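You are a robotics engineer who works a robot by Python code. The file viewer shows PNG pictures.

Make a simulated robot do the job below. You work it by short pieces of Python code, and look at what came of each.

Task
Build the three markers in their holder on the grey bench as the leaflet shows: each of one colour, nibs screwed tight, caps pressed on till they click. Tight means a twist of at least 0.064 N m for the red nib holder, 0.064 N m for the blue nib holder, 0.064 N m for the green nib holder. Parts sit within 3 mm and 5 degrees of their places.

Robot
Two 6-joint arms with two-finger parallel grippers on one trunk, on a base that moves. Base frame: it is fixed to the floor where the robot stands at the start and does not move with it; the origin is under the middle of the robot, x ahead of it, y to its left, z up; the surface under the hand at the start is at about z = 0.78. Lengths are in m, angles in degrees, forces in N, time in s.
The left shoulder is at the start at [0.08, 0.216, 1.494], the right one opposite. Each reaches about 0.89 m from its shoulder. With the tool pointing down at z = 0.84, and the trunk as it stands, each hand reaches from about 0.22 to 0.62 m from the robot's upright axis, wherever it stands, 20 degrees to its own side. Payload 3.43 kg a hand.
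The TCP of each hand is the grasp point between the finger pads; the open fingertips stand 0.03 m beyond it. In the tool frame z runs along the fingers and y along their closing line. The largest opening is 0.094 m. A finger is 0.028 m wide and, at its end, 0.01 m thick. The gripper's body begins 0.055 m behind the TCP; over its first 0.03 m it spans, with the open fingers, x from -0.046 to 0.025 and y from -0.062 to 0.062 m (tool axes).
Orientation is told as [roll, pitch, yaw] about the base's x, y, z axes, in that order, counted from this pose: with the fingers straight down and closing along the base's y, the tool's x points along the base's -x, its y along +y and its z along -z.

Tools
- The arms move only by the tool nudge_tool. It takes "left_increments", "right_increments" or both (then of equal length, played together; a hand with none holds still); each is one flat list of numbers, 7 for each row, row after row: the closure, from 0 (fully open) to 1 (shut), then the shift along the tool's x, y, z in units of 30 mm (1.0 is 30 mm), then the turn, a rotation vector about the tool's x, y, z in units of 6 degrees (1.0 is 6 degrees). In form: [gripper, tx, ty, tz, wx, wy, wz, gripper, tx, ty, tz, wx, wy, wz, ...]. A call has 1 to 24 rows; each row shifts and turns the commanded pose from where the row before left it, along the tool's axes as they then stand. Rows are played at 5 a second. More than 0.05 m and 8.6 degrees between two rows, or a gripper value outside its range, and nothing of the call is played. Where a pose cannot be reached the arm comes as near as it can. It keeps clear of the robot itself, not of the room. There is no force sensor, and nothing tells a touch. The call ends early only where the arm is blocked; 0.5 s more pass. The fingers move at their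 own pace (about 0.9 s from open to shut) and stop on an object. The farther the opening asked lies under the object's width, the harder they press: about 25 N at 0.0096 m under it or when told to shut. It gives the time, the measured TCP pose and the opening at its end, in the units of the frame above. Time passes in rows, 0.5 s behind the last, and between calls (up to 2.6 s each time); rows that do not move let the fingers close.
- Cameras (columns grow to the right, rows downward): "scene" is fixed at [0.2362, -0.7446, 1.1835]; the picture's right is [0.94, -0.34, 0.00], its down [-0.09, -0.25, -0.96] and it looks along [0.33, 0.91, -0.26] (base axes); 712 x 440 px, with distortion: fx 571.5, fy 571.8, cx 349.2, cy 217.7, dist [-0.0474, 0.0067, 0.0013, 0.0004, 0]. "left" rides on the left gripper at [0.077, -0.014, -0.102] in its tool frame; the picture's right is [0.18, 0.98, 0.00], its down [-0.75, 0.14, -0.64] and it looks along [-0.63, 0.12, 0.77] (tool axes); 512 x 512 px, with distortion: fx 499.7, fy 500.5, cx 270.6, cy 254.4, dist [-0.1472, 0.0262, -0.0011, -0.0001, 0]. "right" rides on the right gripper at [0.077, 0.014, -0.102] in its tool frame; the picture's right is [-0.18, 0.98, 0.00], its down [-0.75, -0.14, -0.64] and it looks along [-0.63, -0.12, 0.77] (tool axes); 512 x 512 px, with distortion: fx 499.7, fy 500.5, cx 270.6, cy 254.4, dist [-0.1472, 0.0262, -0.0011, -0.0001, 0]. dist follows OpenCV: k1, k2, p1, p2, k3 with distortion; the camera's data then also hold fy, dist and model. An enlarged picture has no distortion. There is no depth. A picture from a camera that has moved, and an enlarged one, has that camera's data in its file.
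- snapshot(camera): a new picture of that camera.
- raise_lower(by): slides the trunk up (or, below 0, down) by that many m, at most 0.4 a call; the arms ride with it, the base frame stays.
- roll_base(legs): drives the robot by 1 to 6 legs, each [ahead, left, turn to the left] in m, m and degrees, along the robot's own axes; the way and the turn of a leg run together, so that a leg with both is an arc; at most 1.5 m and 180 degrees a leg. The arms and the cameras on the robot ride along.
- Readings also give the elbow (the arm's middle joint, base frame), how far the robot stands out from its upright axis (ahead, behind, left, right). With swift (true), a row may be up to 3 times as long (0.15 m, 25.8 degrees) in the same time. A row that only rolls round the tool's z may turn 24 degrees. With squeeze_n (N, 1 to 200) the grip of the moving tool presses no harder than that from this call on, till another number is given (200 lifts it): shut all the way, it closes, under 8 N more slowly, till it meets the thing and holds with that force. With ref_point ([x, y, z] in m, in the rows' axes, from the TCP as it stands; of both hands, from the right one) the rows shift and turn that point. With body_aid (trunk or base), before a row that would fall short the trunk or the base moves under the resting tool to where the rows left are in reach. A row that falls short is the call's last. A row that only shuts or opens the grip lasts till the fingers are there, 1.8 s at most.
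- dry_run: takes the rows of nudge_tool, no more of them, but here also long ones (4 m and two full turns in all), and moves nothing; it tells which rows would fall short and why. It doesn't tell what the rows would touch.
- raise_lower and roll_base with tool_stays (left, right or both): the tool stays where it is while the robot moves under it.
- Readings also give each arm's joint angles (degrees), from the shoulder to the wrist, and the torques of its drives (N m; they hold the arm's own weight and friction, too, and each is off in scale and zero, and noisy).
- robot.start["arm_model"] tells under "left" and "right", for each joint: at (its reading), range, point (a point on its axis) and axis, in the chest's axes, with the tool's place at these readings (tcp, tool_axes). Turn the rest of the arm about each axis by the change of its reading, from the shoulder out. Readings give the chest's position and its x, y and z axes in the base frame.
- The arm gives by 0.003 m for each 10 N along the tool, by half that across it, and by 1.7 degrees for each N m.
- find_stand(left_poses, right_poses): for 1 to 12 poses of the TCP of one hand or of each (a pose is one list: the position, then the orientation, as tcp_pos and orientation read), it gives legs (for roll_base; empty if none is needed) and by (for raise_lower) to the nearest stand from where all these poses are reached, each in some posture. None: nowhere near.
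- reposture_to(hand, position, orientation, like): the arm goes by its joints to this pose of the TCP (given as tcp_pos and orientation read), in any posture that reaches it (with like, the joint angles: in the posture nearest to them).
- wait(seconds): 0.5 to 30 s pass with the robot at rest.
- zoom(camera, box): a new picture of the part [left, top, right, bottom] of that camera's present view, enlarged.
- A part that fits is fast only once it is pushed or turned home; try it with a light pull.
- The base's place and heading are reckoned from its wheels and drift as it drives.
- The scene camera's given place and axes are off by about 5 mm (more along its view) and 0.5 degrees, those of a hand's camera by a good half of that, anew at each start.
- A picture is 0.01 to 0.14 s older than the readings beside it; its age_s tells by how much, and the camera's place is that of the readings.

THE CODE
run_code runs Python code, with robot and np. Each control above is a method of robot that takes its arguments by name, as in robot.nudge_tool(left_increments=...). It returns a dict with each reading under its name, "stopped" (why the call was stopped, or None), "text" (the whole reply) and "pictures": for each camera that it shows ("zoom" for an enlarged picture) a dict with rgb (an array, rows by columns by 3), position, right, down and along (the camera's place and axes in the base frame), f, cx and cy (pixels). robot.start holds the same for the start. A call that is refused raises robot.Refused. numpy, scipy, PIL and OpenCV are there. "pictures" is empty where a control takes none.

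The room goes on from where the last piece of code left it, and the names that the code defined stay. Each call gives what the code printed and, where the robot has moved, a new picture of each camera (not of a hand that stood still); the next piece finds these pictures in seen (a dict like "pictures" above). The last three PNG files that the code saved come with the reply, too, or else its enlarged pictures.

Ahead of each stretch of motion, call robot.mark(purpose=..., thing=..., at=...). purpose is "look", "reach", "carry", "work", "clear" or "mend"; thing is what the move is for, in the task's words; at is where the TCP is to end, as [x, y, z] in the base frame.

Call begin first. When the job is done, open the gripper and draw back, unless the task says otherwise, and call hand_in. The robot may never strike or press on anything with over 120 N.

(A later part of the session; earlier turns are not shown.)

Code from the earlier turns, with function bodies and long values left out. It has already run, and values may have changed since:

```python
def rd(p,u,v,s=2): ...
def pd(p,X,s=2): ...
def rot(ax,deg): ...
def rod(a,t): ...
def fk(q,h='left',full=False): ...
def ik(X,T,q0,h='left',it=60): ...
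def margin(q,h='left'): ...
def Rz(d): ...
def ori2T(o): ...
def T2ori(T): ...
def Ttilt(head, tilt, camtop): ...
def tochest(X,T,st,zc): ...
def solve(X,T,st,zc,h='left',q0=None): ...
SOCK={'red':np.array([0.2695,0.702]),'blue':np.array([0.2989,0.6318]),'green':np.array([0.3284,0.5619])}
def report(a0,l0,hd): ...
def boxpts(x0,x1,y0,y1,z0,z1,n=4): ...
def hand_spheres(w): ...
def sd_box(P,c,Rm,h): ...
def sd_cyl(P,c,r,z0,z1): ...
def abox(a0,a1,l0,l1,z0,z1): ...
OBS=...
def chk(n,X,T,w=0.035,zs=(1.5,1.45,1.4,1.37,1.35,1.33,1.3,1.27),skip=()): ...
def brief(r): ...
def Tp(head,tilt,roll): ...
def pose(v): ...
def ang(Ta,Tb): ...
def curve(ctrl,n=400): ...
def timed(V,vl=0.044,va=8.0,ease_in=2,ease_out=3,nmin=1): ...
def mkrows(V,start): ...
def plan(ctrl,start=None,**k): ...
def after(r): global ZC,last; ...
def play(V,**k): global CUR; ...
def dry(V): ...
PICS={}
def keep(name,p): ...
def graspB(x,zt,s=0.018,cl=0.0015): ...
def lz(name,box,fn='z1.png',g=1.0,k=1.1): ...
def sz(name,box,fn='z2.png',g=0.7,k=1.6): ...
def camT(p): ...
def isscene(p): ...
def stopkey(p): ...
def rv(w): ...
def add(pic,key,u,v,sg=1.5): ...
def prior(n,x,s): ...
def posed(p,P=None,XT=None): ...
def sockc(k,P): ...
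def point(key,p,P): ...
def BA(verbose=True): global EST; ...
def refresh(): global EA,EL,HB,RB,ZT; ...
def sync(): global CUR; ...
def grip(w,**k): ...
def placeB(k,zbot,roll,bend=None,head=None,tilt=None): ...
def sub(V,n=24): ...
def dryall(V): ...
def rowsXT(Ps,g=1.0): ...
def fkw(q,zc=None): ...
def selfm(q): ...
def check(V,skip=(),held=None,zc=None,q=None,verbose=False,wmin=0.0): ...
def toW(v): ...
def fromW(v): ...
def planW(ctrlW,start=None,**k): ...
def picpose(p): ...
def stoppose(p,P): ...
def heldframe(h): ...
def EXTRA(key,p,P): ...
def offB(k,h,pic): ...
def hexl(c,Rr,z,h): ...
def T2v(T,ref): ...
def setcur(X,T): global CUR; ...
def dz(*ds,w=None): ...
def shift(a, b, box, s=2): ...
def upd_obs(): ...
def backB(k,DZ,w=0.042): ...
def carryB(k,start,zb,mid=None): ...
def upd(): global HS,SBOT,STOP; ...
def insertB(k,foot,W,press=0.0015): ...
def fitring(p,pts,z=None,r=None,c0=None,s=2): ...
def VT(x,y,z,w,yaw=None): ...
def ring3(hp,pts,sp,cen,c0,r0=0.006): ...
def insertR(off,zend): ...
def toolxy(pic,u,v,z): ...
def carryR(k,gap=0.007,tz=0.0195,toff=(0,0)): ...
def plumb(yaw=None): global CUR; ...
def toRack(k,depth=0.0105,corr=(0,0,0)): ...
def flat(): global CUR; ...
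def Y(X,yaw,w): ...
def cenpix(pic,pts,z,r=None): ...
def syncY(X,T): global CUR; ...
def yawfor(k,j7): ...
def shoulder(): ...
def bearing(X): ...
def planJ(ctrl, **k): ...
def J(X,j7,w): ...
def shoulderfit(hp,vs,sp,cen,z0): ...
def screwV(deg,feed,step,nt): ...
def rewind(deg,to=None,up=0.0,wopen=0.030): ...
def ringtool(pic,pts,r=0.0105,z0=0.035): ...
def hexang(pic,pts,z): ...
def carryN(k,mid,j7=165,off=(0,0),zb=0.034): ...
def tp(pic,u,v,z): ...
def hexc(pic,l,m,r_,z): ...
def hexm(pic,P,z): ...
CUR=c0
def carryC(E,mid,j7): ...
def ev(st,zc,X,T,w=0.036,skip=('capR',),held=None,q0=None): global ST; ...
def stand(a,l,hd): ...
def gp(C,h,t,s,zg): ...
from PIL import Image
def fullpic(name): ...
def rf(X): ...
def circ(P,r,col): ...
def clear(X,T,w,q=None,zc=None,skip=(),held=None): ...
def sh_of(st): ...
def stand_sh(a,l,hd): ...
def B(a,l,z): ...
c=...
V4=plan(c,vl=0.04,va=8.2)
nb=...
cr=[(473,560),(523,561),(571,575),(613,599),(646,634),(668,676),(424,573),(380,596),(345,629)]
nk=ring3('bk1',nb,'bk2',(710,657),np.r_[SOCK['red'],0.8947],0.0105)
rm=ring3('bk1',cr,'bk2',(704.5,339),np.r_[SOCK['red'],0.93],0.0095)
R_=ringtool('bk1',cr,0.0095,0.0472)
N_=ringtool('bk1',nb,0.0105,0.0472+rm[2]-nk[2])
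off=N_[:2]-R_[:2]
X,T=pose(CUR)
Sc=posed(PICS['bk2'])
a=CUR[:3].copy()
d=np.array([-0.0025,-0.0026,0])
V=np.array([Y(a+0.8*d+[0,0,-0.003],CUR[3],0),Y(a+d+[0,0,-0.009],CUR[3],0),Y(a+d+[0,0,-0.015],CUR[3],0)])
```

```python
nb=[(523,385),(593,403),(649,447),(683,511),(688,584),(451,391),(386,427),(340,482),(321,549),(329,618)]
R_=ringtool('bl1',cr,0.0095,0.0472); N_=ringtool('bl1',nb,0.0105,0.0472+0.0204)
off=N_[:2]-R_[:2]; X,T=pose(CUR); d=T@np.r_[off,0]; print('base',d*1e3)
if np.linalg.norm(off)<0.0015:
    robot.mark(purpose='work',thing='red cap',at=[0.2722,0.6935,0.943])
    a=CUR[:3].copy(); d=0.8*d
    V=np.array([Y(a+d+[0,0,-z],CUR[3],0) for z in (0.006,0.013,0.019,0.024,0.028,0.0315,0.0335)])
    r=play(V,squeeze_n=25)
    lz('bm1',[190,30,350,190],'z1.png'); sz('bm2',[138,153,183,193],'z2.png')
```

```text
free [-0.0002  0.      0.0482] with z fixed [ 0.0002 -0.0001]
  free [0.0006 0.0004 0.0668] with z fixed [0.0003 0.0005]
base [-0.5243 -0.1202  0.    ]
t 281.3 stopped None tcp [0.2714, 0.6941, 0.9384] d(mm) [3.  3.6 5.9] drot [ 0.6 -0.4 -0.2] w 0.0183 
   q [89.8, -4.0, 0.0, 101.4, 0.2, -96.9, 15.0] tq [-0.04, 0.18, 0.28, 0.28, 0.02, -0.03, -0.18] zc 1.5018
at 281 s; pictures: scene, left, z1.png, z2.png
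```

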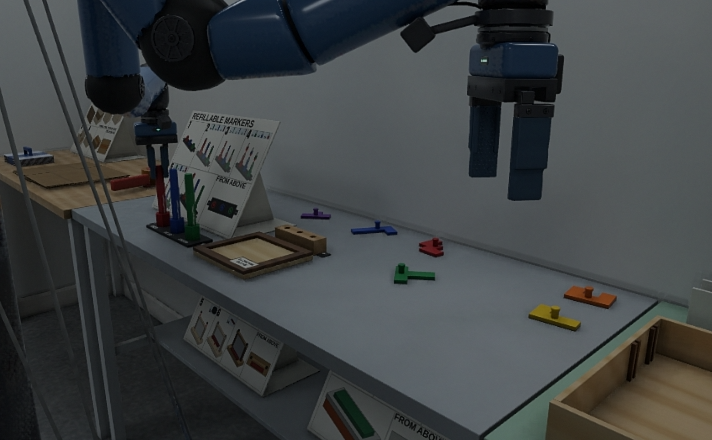

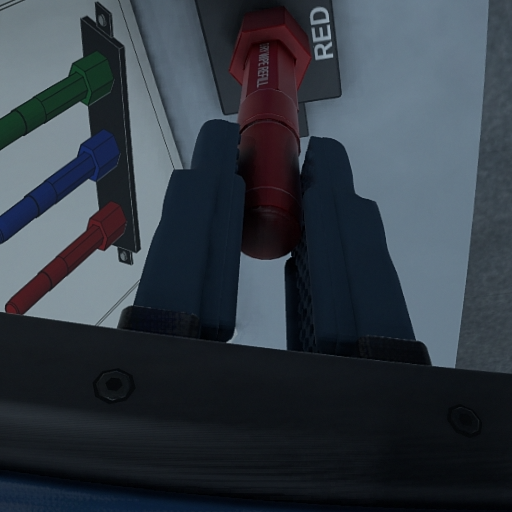

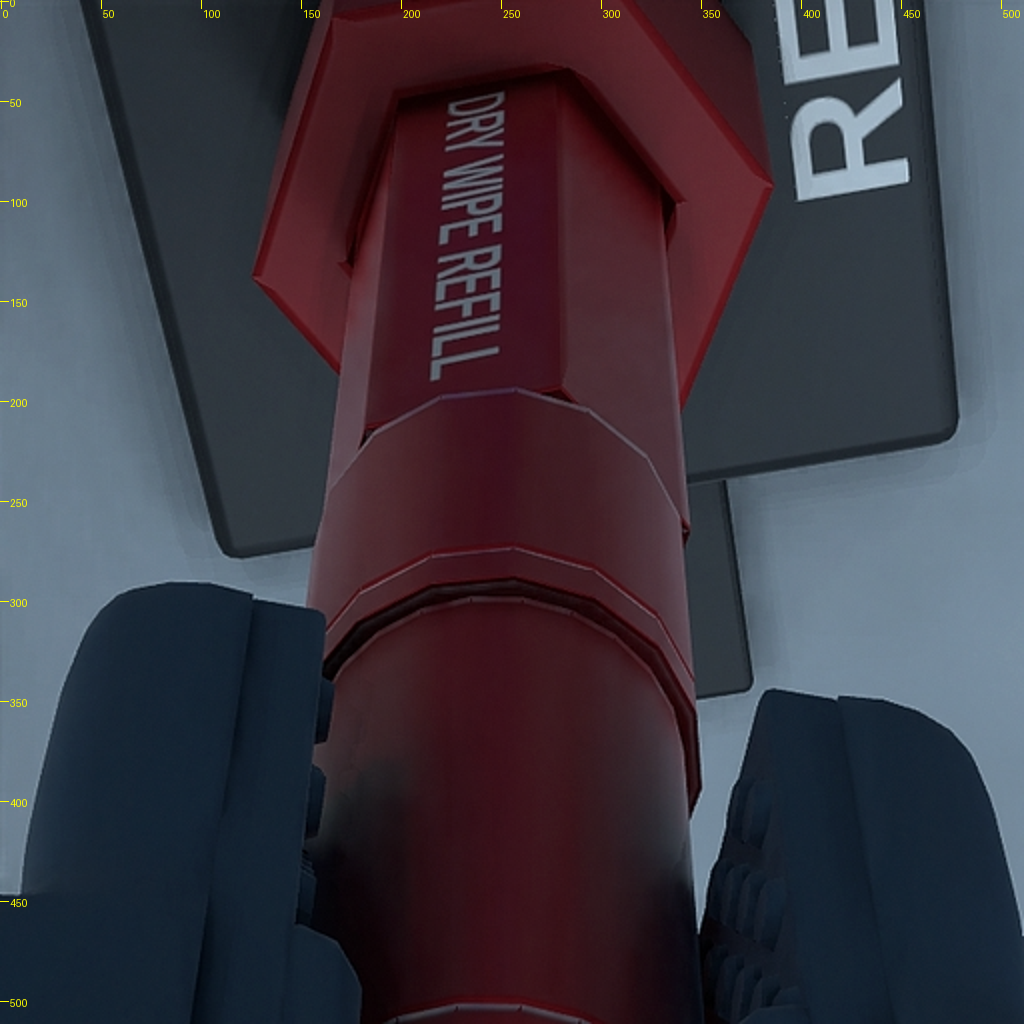

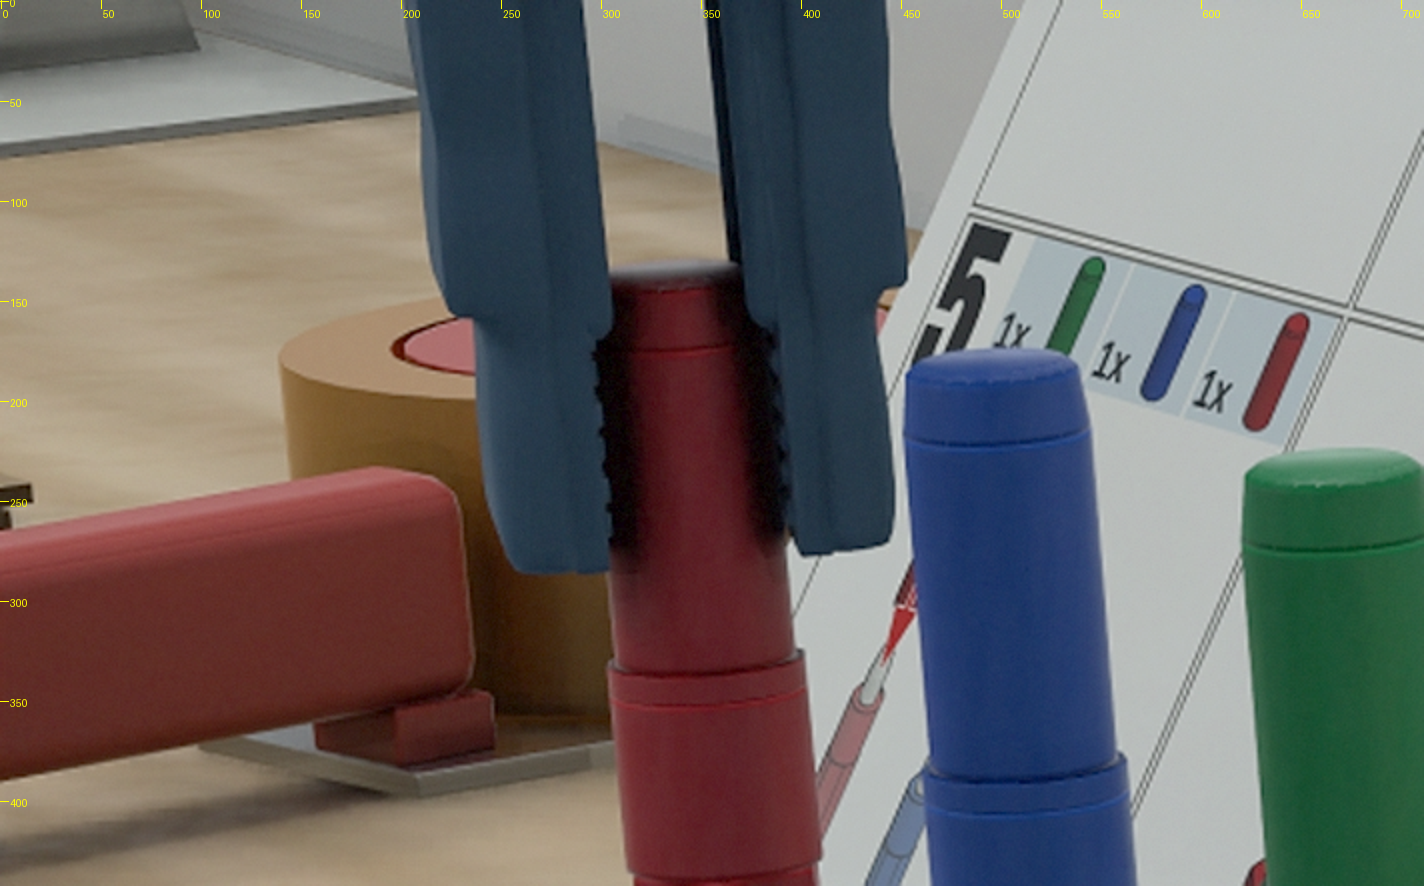

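```python
r=play(dz(0.005,0.004,0.003),squeeze_n=25)
lz('bn1',[190,30,350,190],'z1.png'); sz('bn2',[138,153,183,193],'z2.png')
print('cap',shift('bm2','bn2',(630,255,745,380)),'joint',shift('bm2','bn2',(600,640,812,740)))
```

```text
t 282.2 stopped None tcp [0.2713, 0.6937, 0.942] d(mm) [ 2.9  3.2 -2.5] drot [ 0.6 -0.2 -0.4] w 0.0182 
   q [89.7, -4.2, 0.0, 102.6, 0.1, -97.8, 15.1] tq [-0.14, 6.11, -0.12, 6.27, 0.15, -0.49, -0.15] zc 1.5028
cap [ -5.42 -35.58   0.99] joint [ -5.39 -34.08   0.98]
at 282 s; pictures: scene, left, z1.png, z2.png
```

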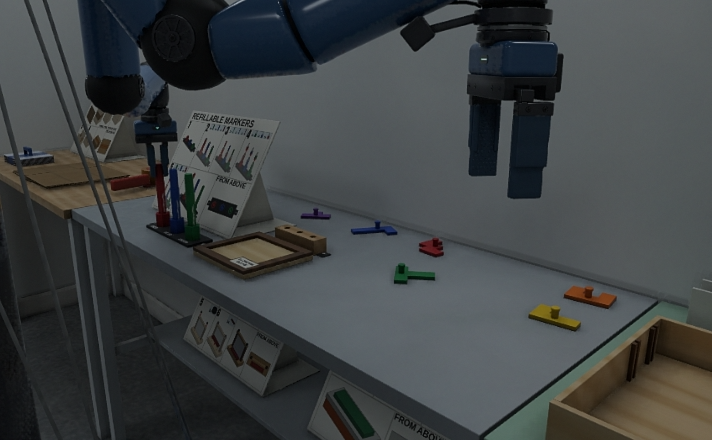

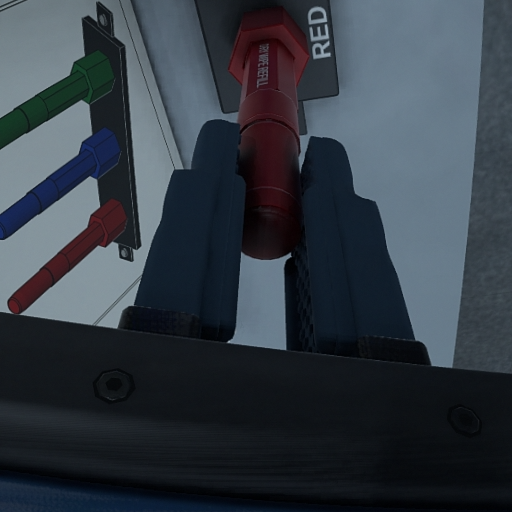

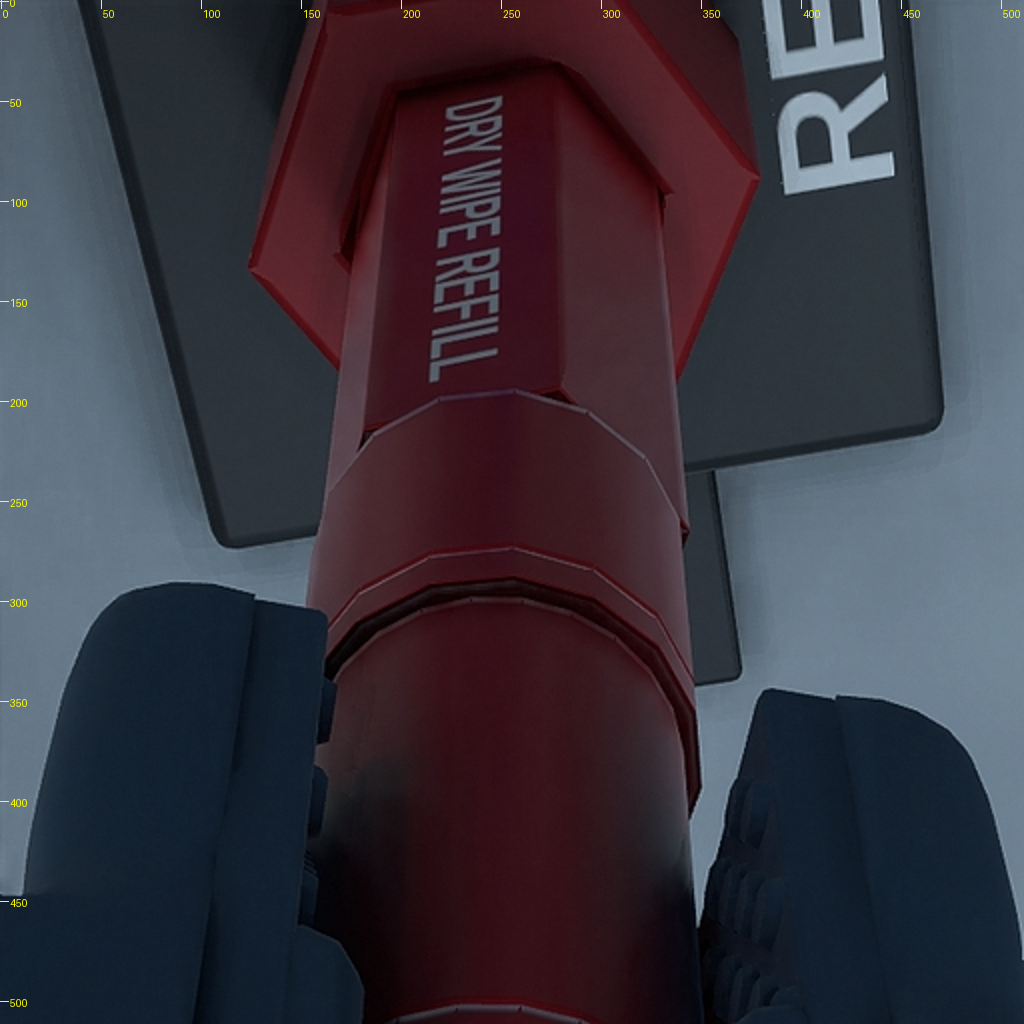

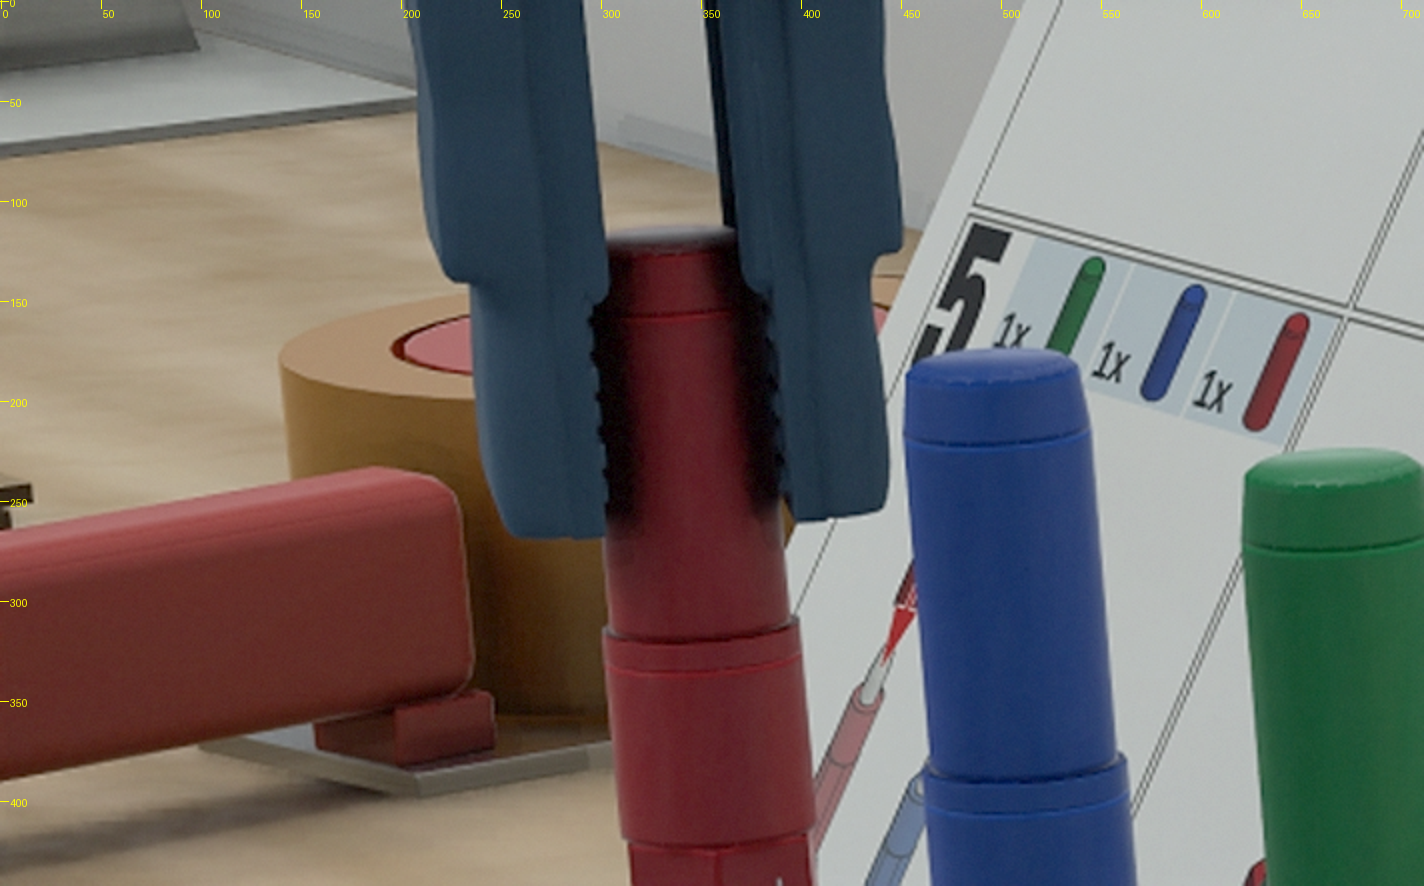

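```python
def line_y(pic,x,y,h=9,w=14):
    A=np.asarray(PICS[pic]['rgb']).astype(float).sum(2); xs=slice(int(x/2-w/2),int(x/2+w/2)); y0=int(y/2-h); pr=A[y0:y0+2*h+1,xs].mean(1)
    g=np.gradient(pr); i=int(np.argmax(g[2:-2]))+2; f=0.5*(g[i-1]-g[i+1])/(g[i-1]-2*g[i]+g[i+1]); return (y0+i+f+0.5)*2
def zat(pic,k,u,v,rad):
    p=posed(PICS[pic]); o=p['position']; d=rd(p,u,v); d=d[1] if isinstance(d,tuple) else d; d=np.ravel(d)
    s=(np.linalg.norm(SOCK[k]-o[:2])-rad)/np.linalg.norm(d[:2]); return o[2]+s*d[2]
for pic,k,c1,c2 in [('bn2','red',(680,315),(703,673)),('bm2','red',(685,350),(707,708)),('bn2','blue',(997,446),(1026,815)),('bc2','blue',(690,357),(715,727)),('bc2','green',(1026,461),(1054,845)),('at2','green',(740,386),(768,779)),('au2','green',(742,395),(768,779))]:
    y1=line_y(pic,*c1); y2=line_y(pic,*c2); print(pic,k,round(y1,1),round(y2,1),'dist mm %.2f'%((zat(pic,k,c1[0],y1,0.0095)-zat(pic,k,c2[0],y2,0.0105))*1e3))
```

```text
bn2 red 316.4 673.0 dist mm 39.45
bm2 red 351.7 707.1 dist mm 39.37
bn2 blue 446.9 814.6 dist mm 39.29
bc2 blue 357.6 725.3 dist mm 39.26
bc2 green 463.2 845.7 dist mm 39.33
at2 green 387.3 780.9 dist mm 40.38
au2 green 396.5 780.8 dist mm 39.42
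at 282 s; pictures: none, as the robot has not moved
```

```python
F=B(0.505,0.63,1.025)
robot.mark(purpose='clear',thing='red cap',at=[float(x) for x in F])
a=CUR[:3].copy()
V=np.array([Y(a+[0.0001,0.0001,-0.0026],CUR[3],0),Y(a+[0.0002,0.0002,-0.0047],CUR[3],0),Y(a+[0.0002,0.0002,-0.0047],CUR[3],0.044)])
OBS['mred']=('c',OBS['mred'][1],0.011,0.77,0.942)
s=V[-1]; V5=plan([Y(s[:3]+[0,0,0.035],CUR[3],0.06),Y(s[:3]+[-0.004,0.008,0.075],CUR[3],0.08),Y(F,CUR[3],0.094)],start=s,vl=0.036)
check(V5,verbose=True); dryall(np.r_[V,V5])
r=play(np.r_[V,V5],squeeze_n=25)
sz('bo2',[128,150,228,250],'z1.png'); sz('bo3',[145,162,205,212],'z2.png')
```

```text
[ 0.269  0.691  0.951 93.     0.     0.     0.049] [  90.   -4.    0.  104.   -0. -100.   15.] mred 0.011
[ 0.268  0.692  0.974 93.     0.     0.     0.06 ] [  90.   -4.    0.  108.   -0. -104.   15.] mred 0.016
[ 0.263  0.702  1.005 93.     0.     0.     0.076] [  91.   -1.    0.  111.   -0. -109.   14.] mred 0.038
[ 0.247  0.731  1.017 93.     0.     0.     0.085] [  94.    3.    0.  108.   -0. -111.   11.] mred 0.049
[ 0.235  0.753  1.022 93.     0.     0.     0.09 ] [  97.    6.    0.  105.   -0. -111.    8.] mred 0.062
[ 0.227  0.769  1.024 93.     0.     0.     0.093] [  98.    9.    0.  102.   -0. -111.    7.] mred 0.073
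[ 0.223  0.776  1.025 93.     0.     0.     0.094] [  99.   10.    0.  101.   -0. -111.    6.] mred 0.079
rows 7 ikerr 0.0000 margins [  8.  62.  36. 164.   4. 157.] self 9.3 dq 5 qend [  99.   10.    0.  101.   -0. -111.    6.] [('mred', 0.011), ('mblue', 0.041), ('leaflet', 0.091), ('sockred', 0.101)]
   DRY: every row is in reach
t 285.1 stopped None tcp [0.2252, 0.7789, 1.0223] d(mm) [ 2.4  2.8 -2.7] drot [ 0.  -0.5 -0.2] w 0.093 
   q [98.7, 9.9, 0.0, 100.5, 0.6, -110.3, 6.2] tq [-0.84, 11.26, -0.02, 5.38, -0.18, -0.05, -0.14] zc 1.5029
at 285 s; pictures: scene, left, z1.png, z2.png
```

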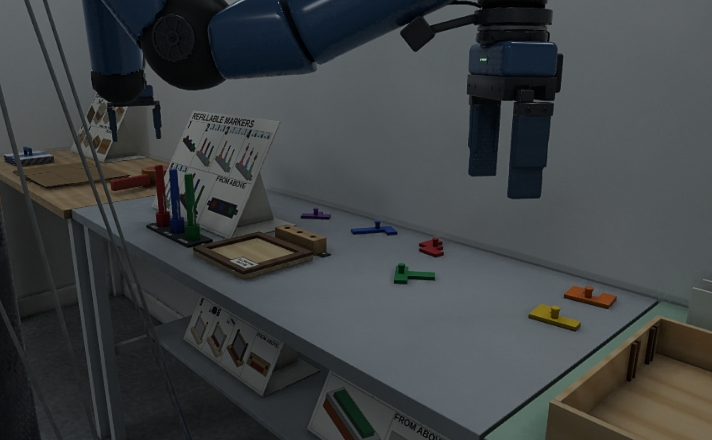

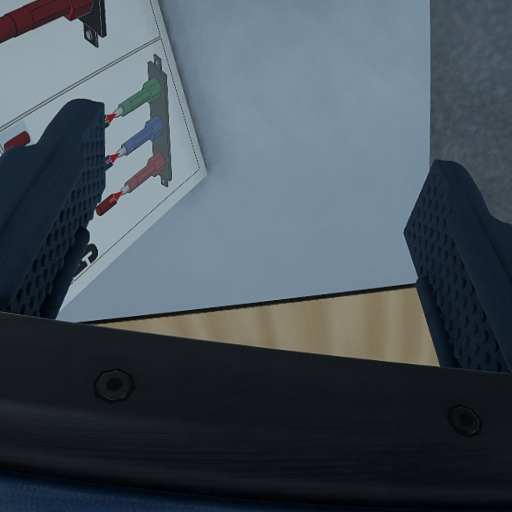

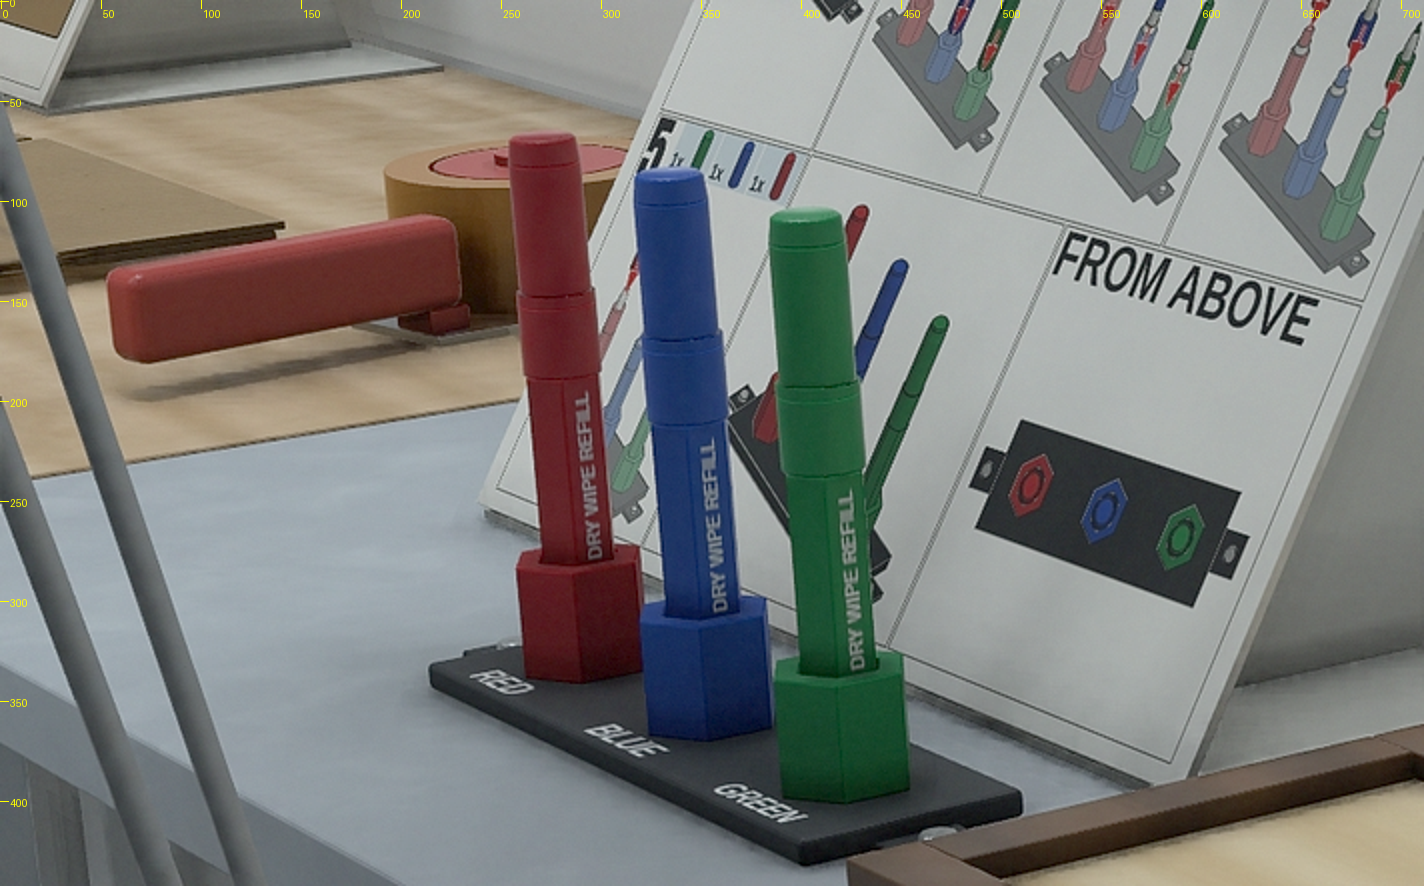

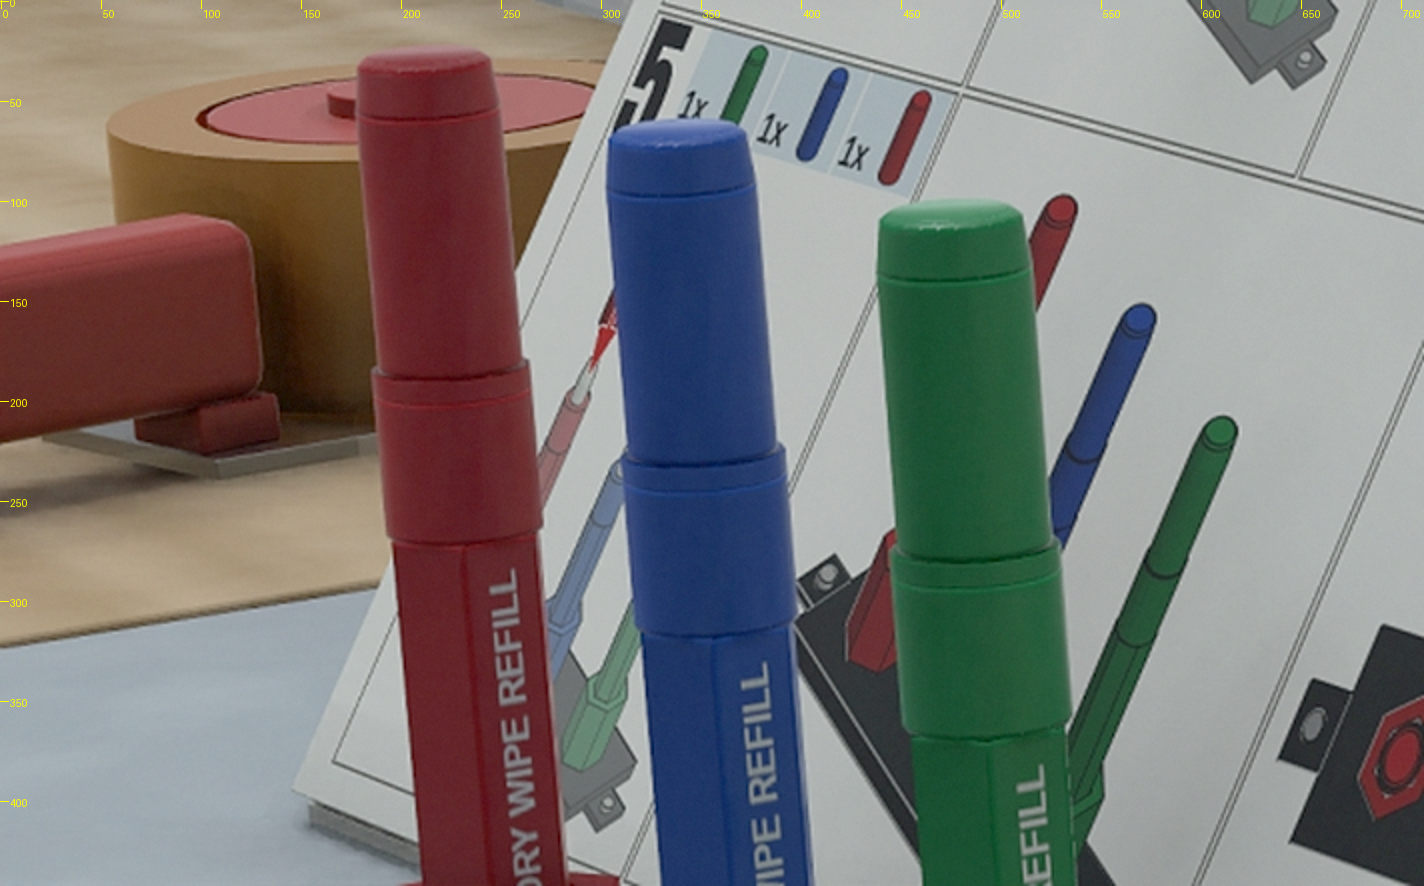

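```python
p=posed(PICS['bo3'])
for k,c2,lr in [('red',(453,406),(357,500,112)),('blue',(708,491),(605,757,188)),('green',(978,590),(877,1034,272))]:
    y2=line_y('bo3',*c2); zl=zat('bo3',k,c2[0],y2,0.0105)
    top=np.r_[SOCK[k],0.9325]; u=pd(p,top)[0]; sc=np.linalg.norm(pd(p,top+[0.001,0,0])[0]-u)
    print(k,'nib line z %.4f'%zl,'side offset of cap top mm %.1f'%(((lr[0]+lr[1])/2-u[0])/sc))
A=np.asarray(robot.start['pictures']['scene']['rgb']).astype(np.uint8); Bn=np.asarray(robot.snapshot(camera='scene')['pictures']['scene']['rgb']).astype(np.uint8)
Image.fromarray((255*(np.vstack([A,Bn])/255.)**0.6).astype(np.uint8)).resize((1068,1320),Image.BICUBIC).save('cmp.png')
```

```text
red nib line z 0.8926 side offset of cap top mm 0.3
blue nib line z 0.8927 side offset of cap top mm 0.2
green nib line z 0.8926 side offset of cap top mm 0.2
at 285 s; pictures: cmp.png
```

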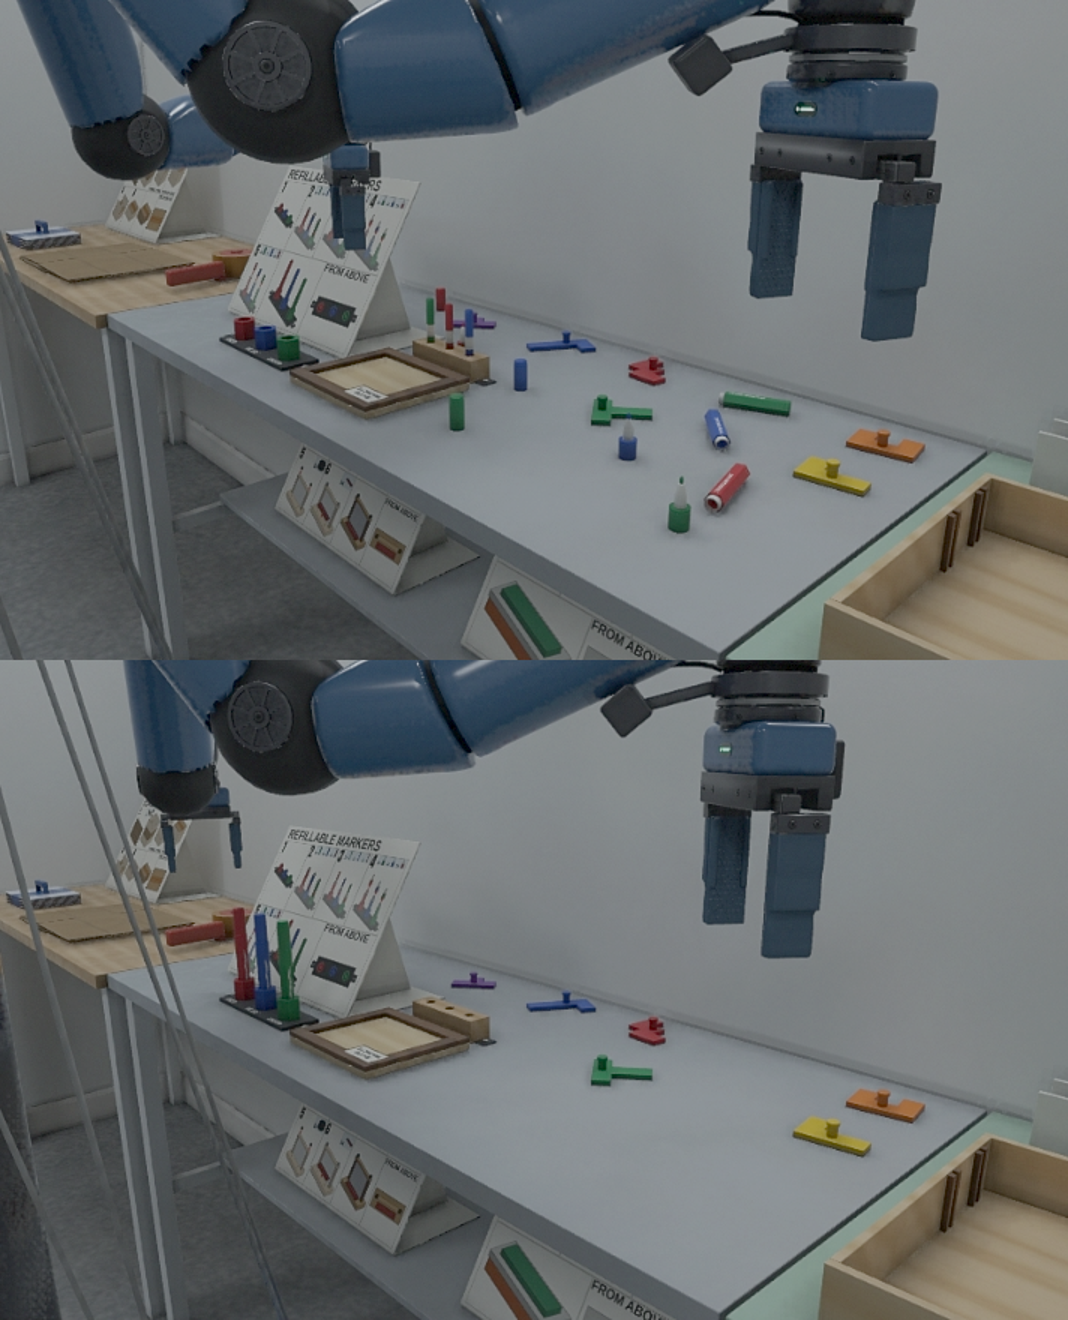

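Request:
hand_in()

```text
Handed in.
```

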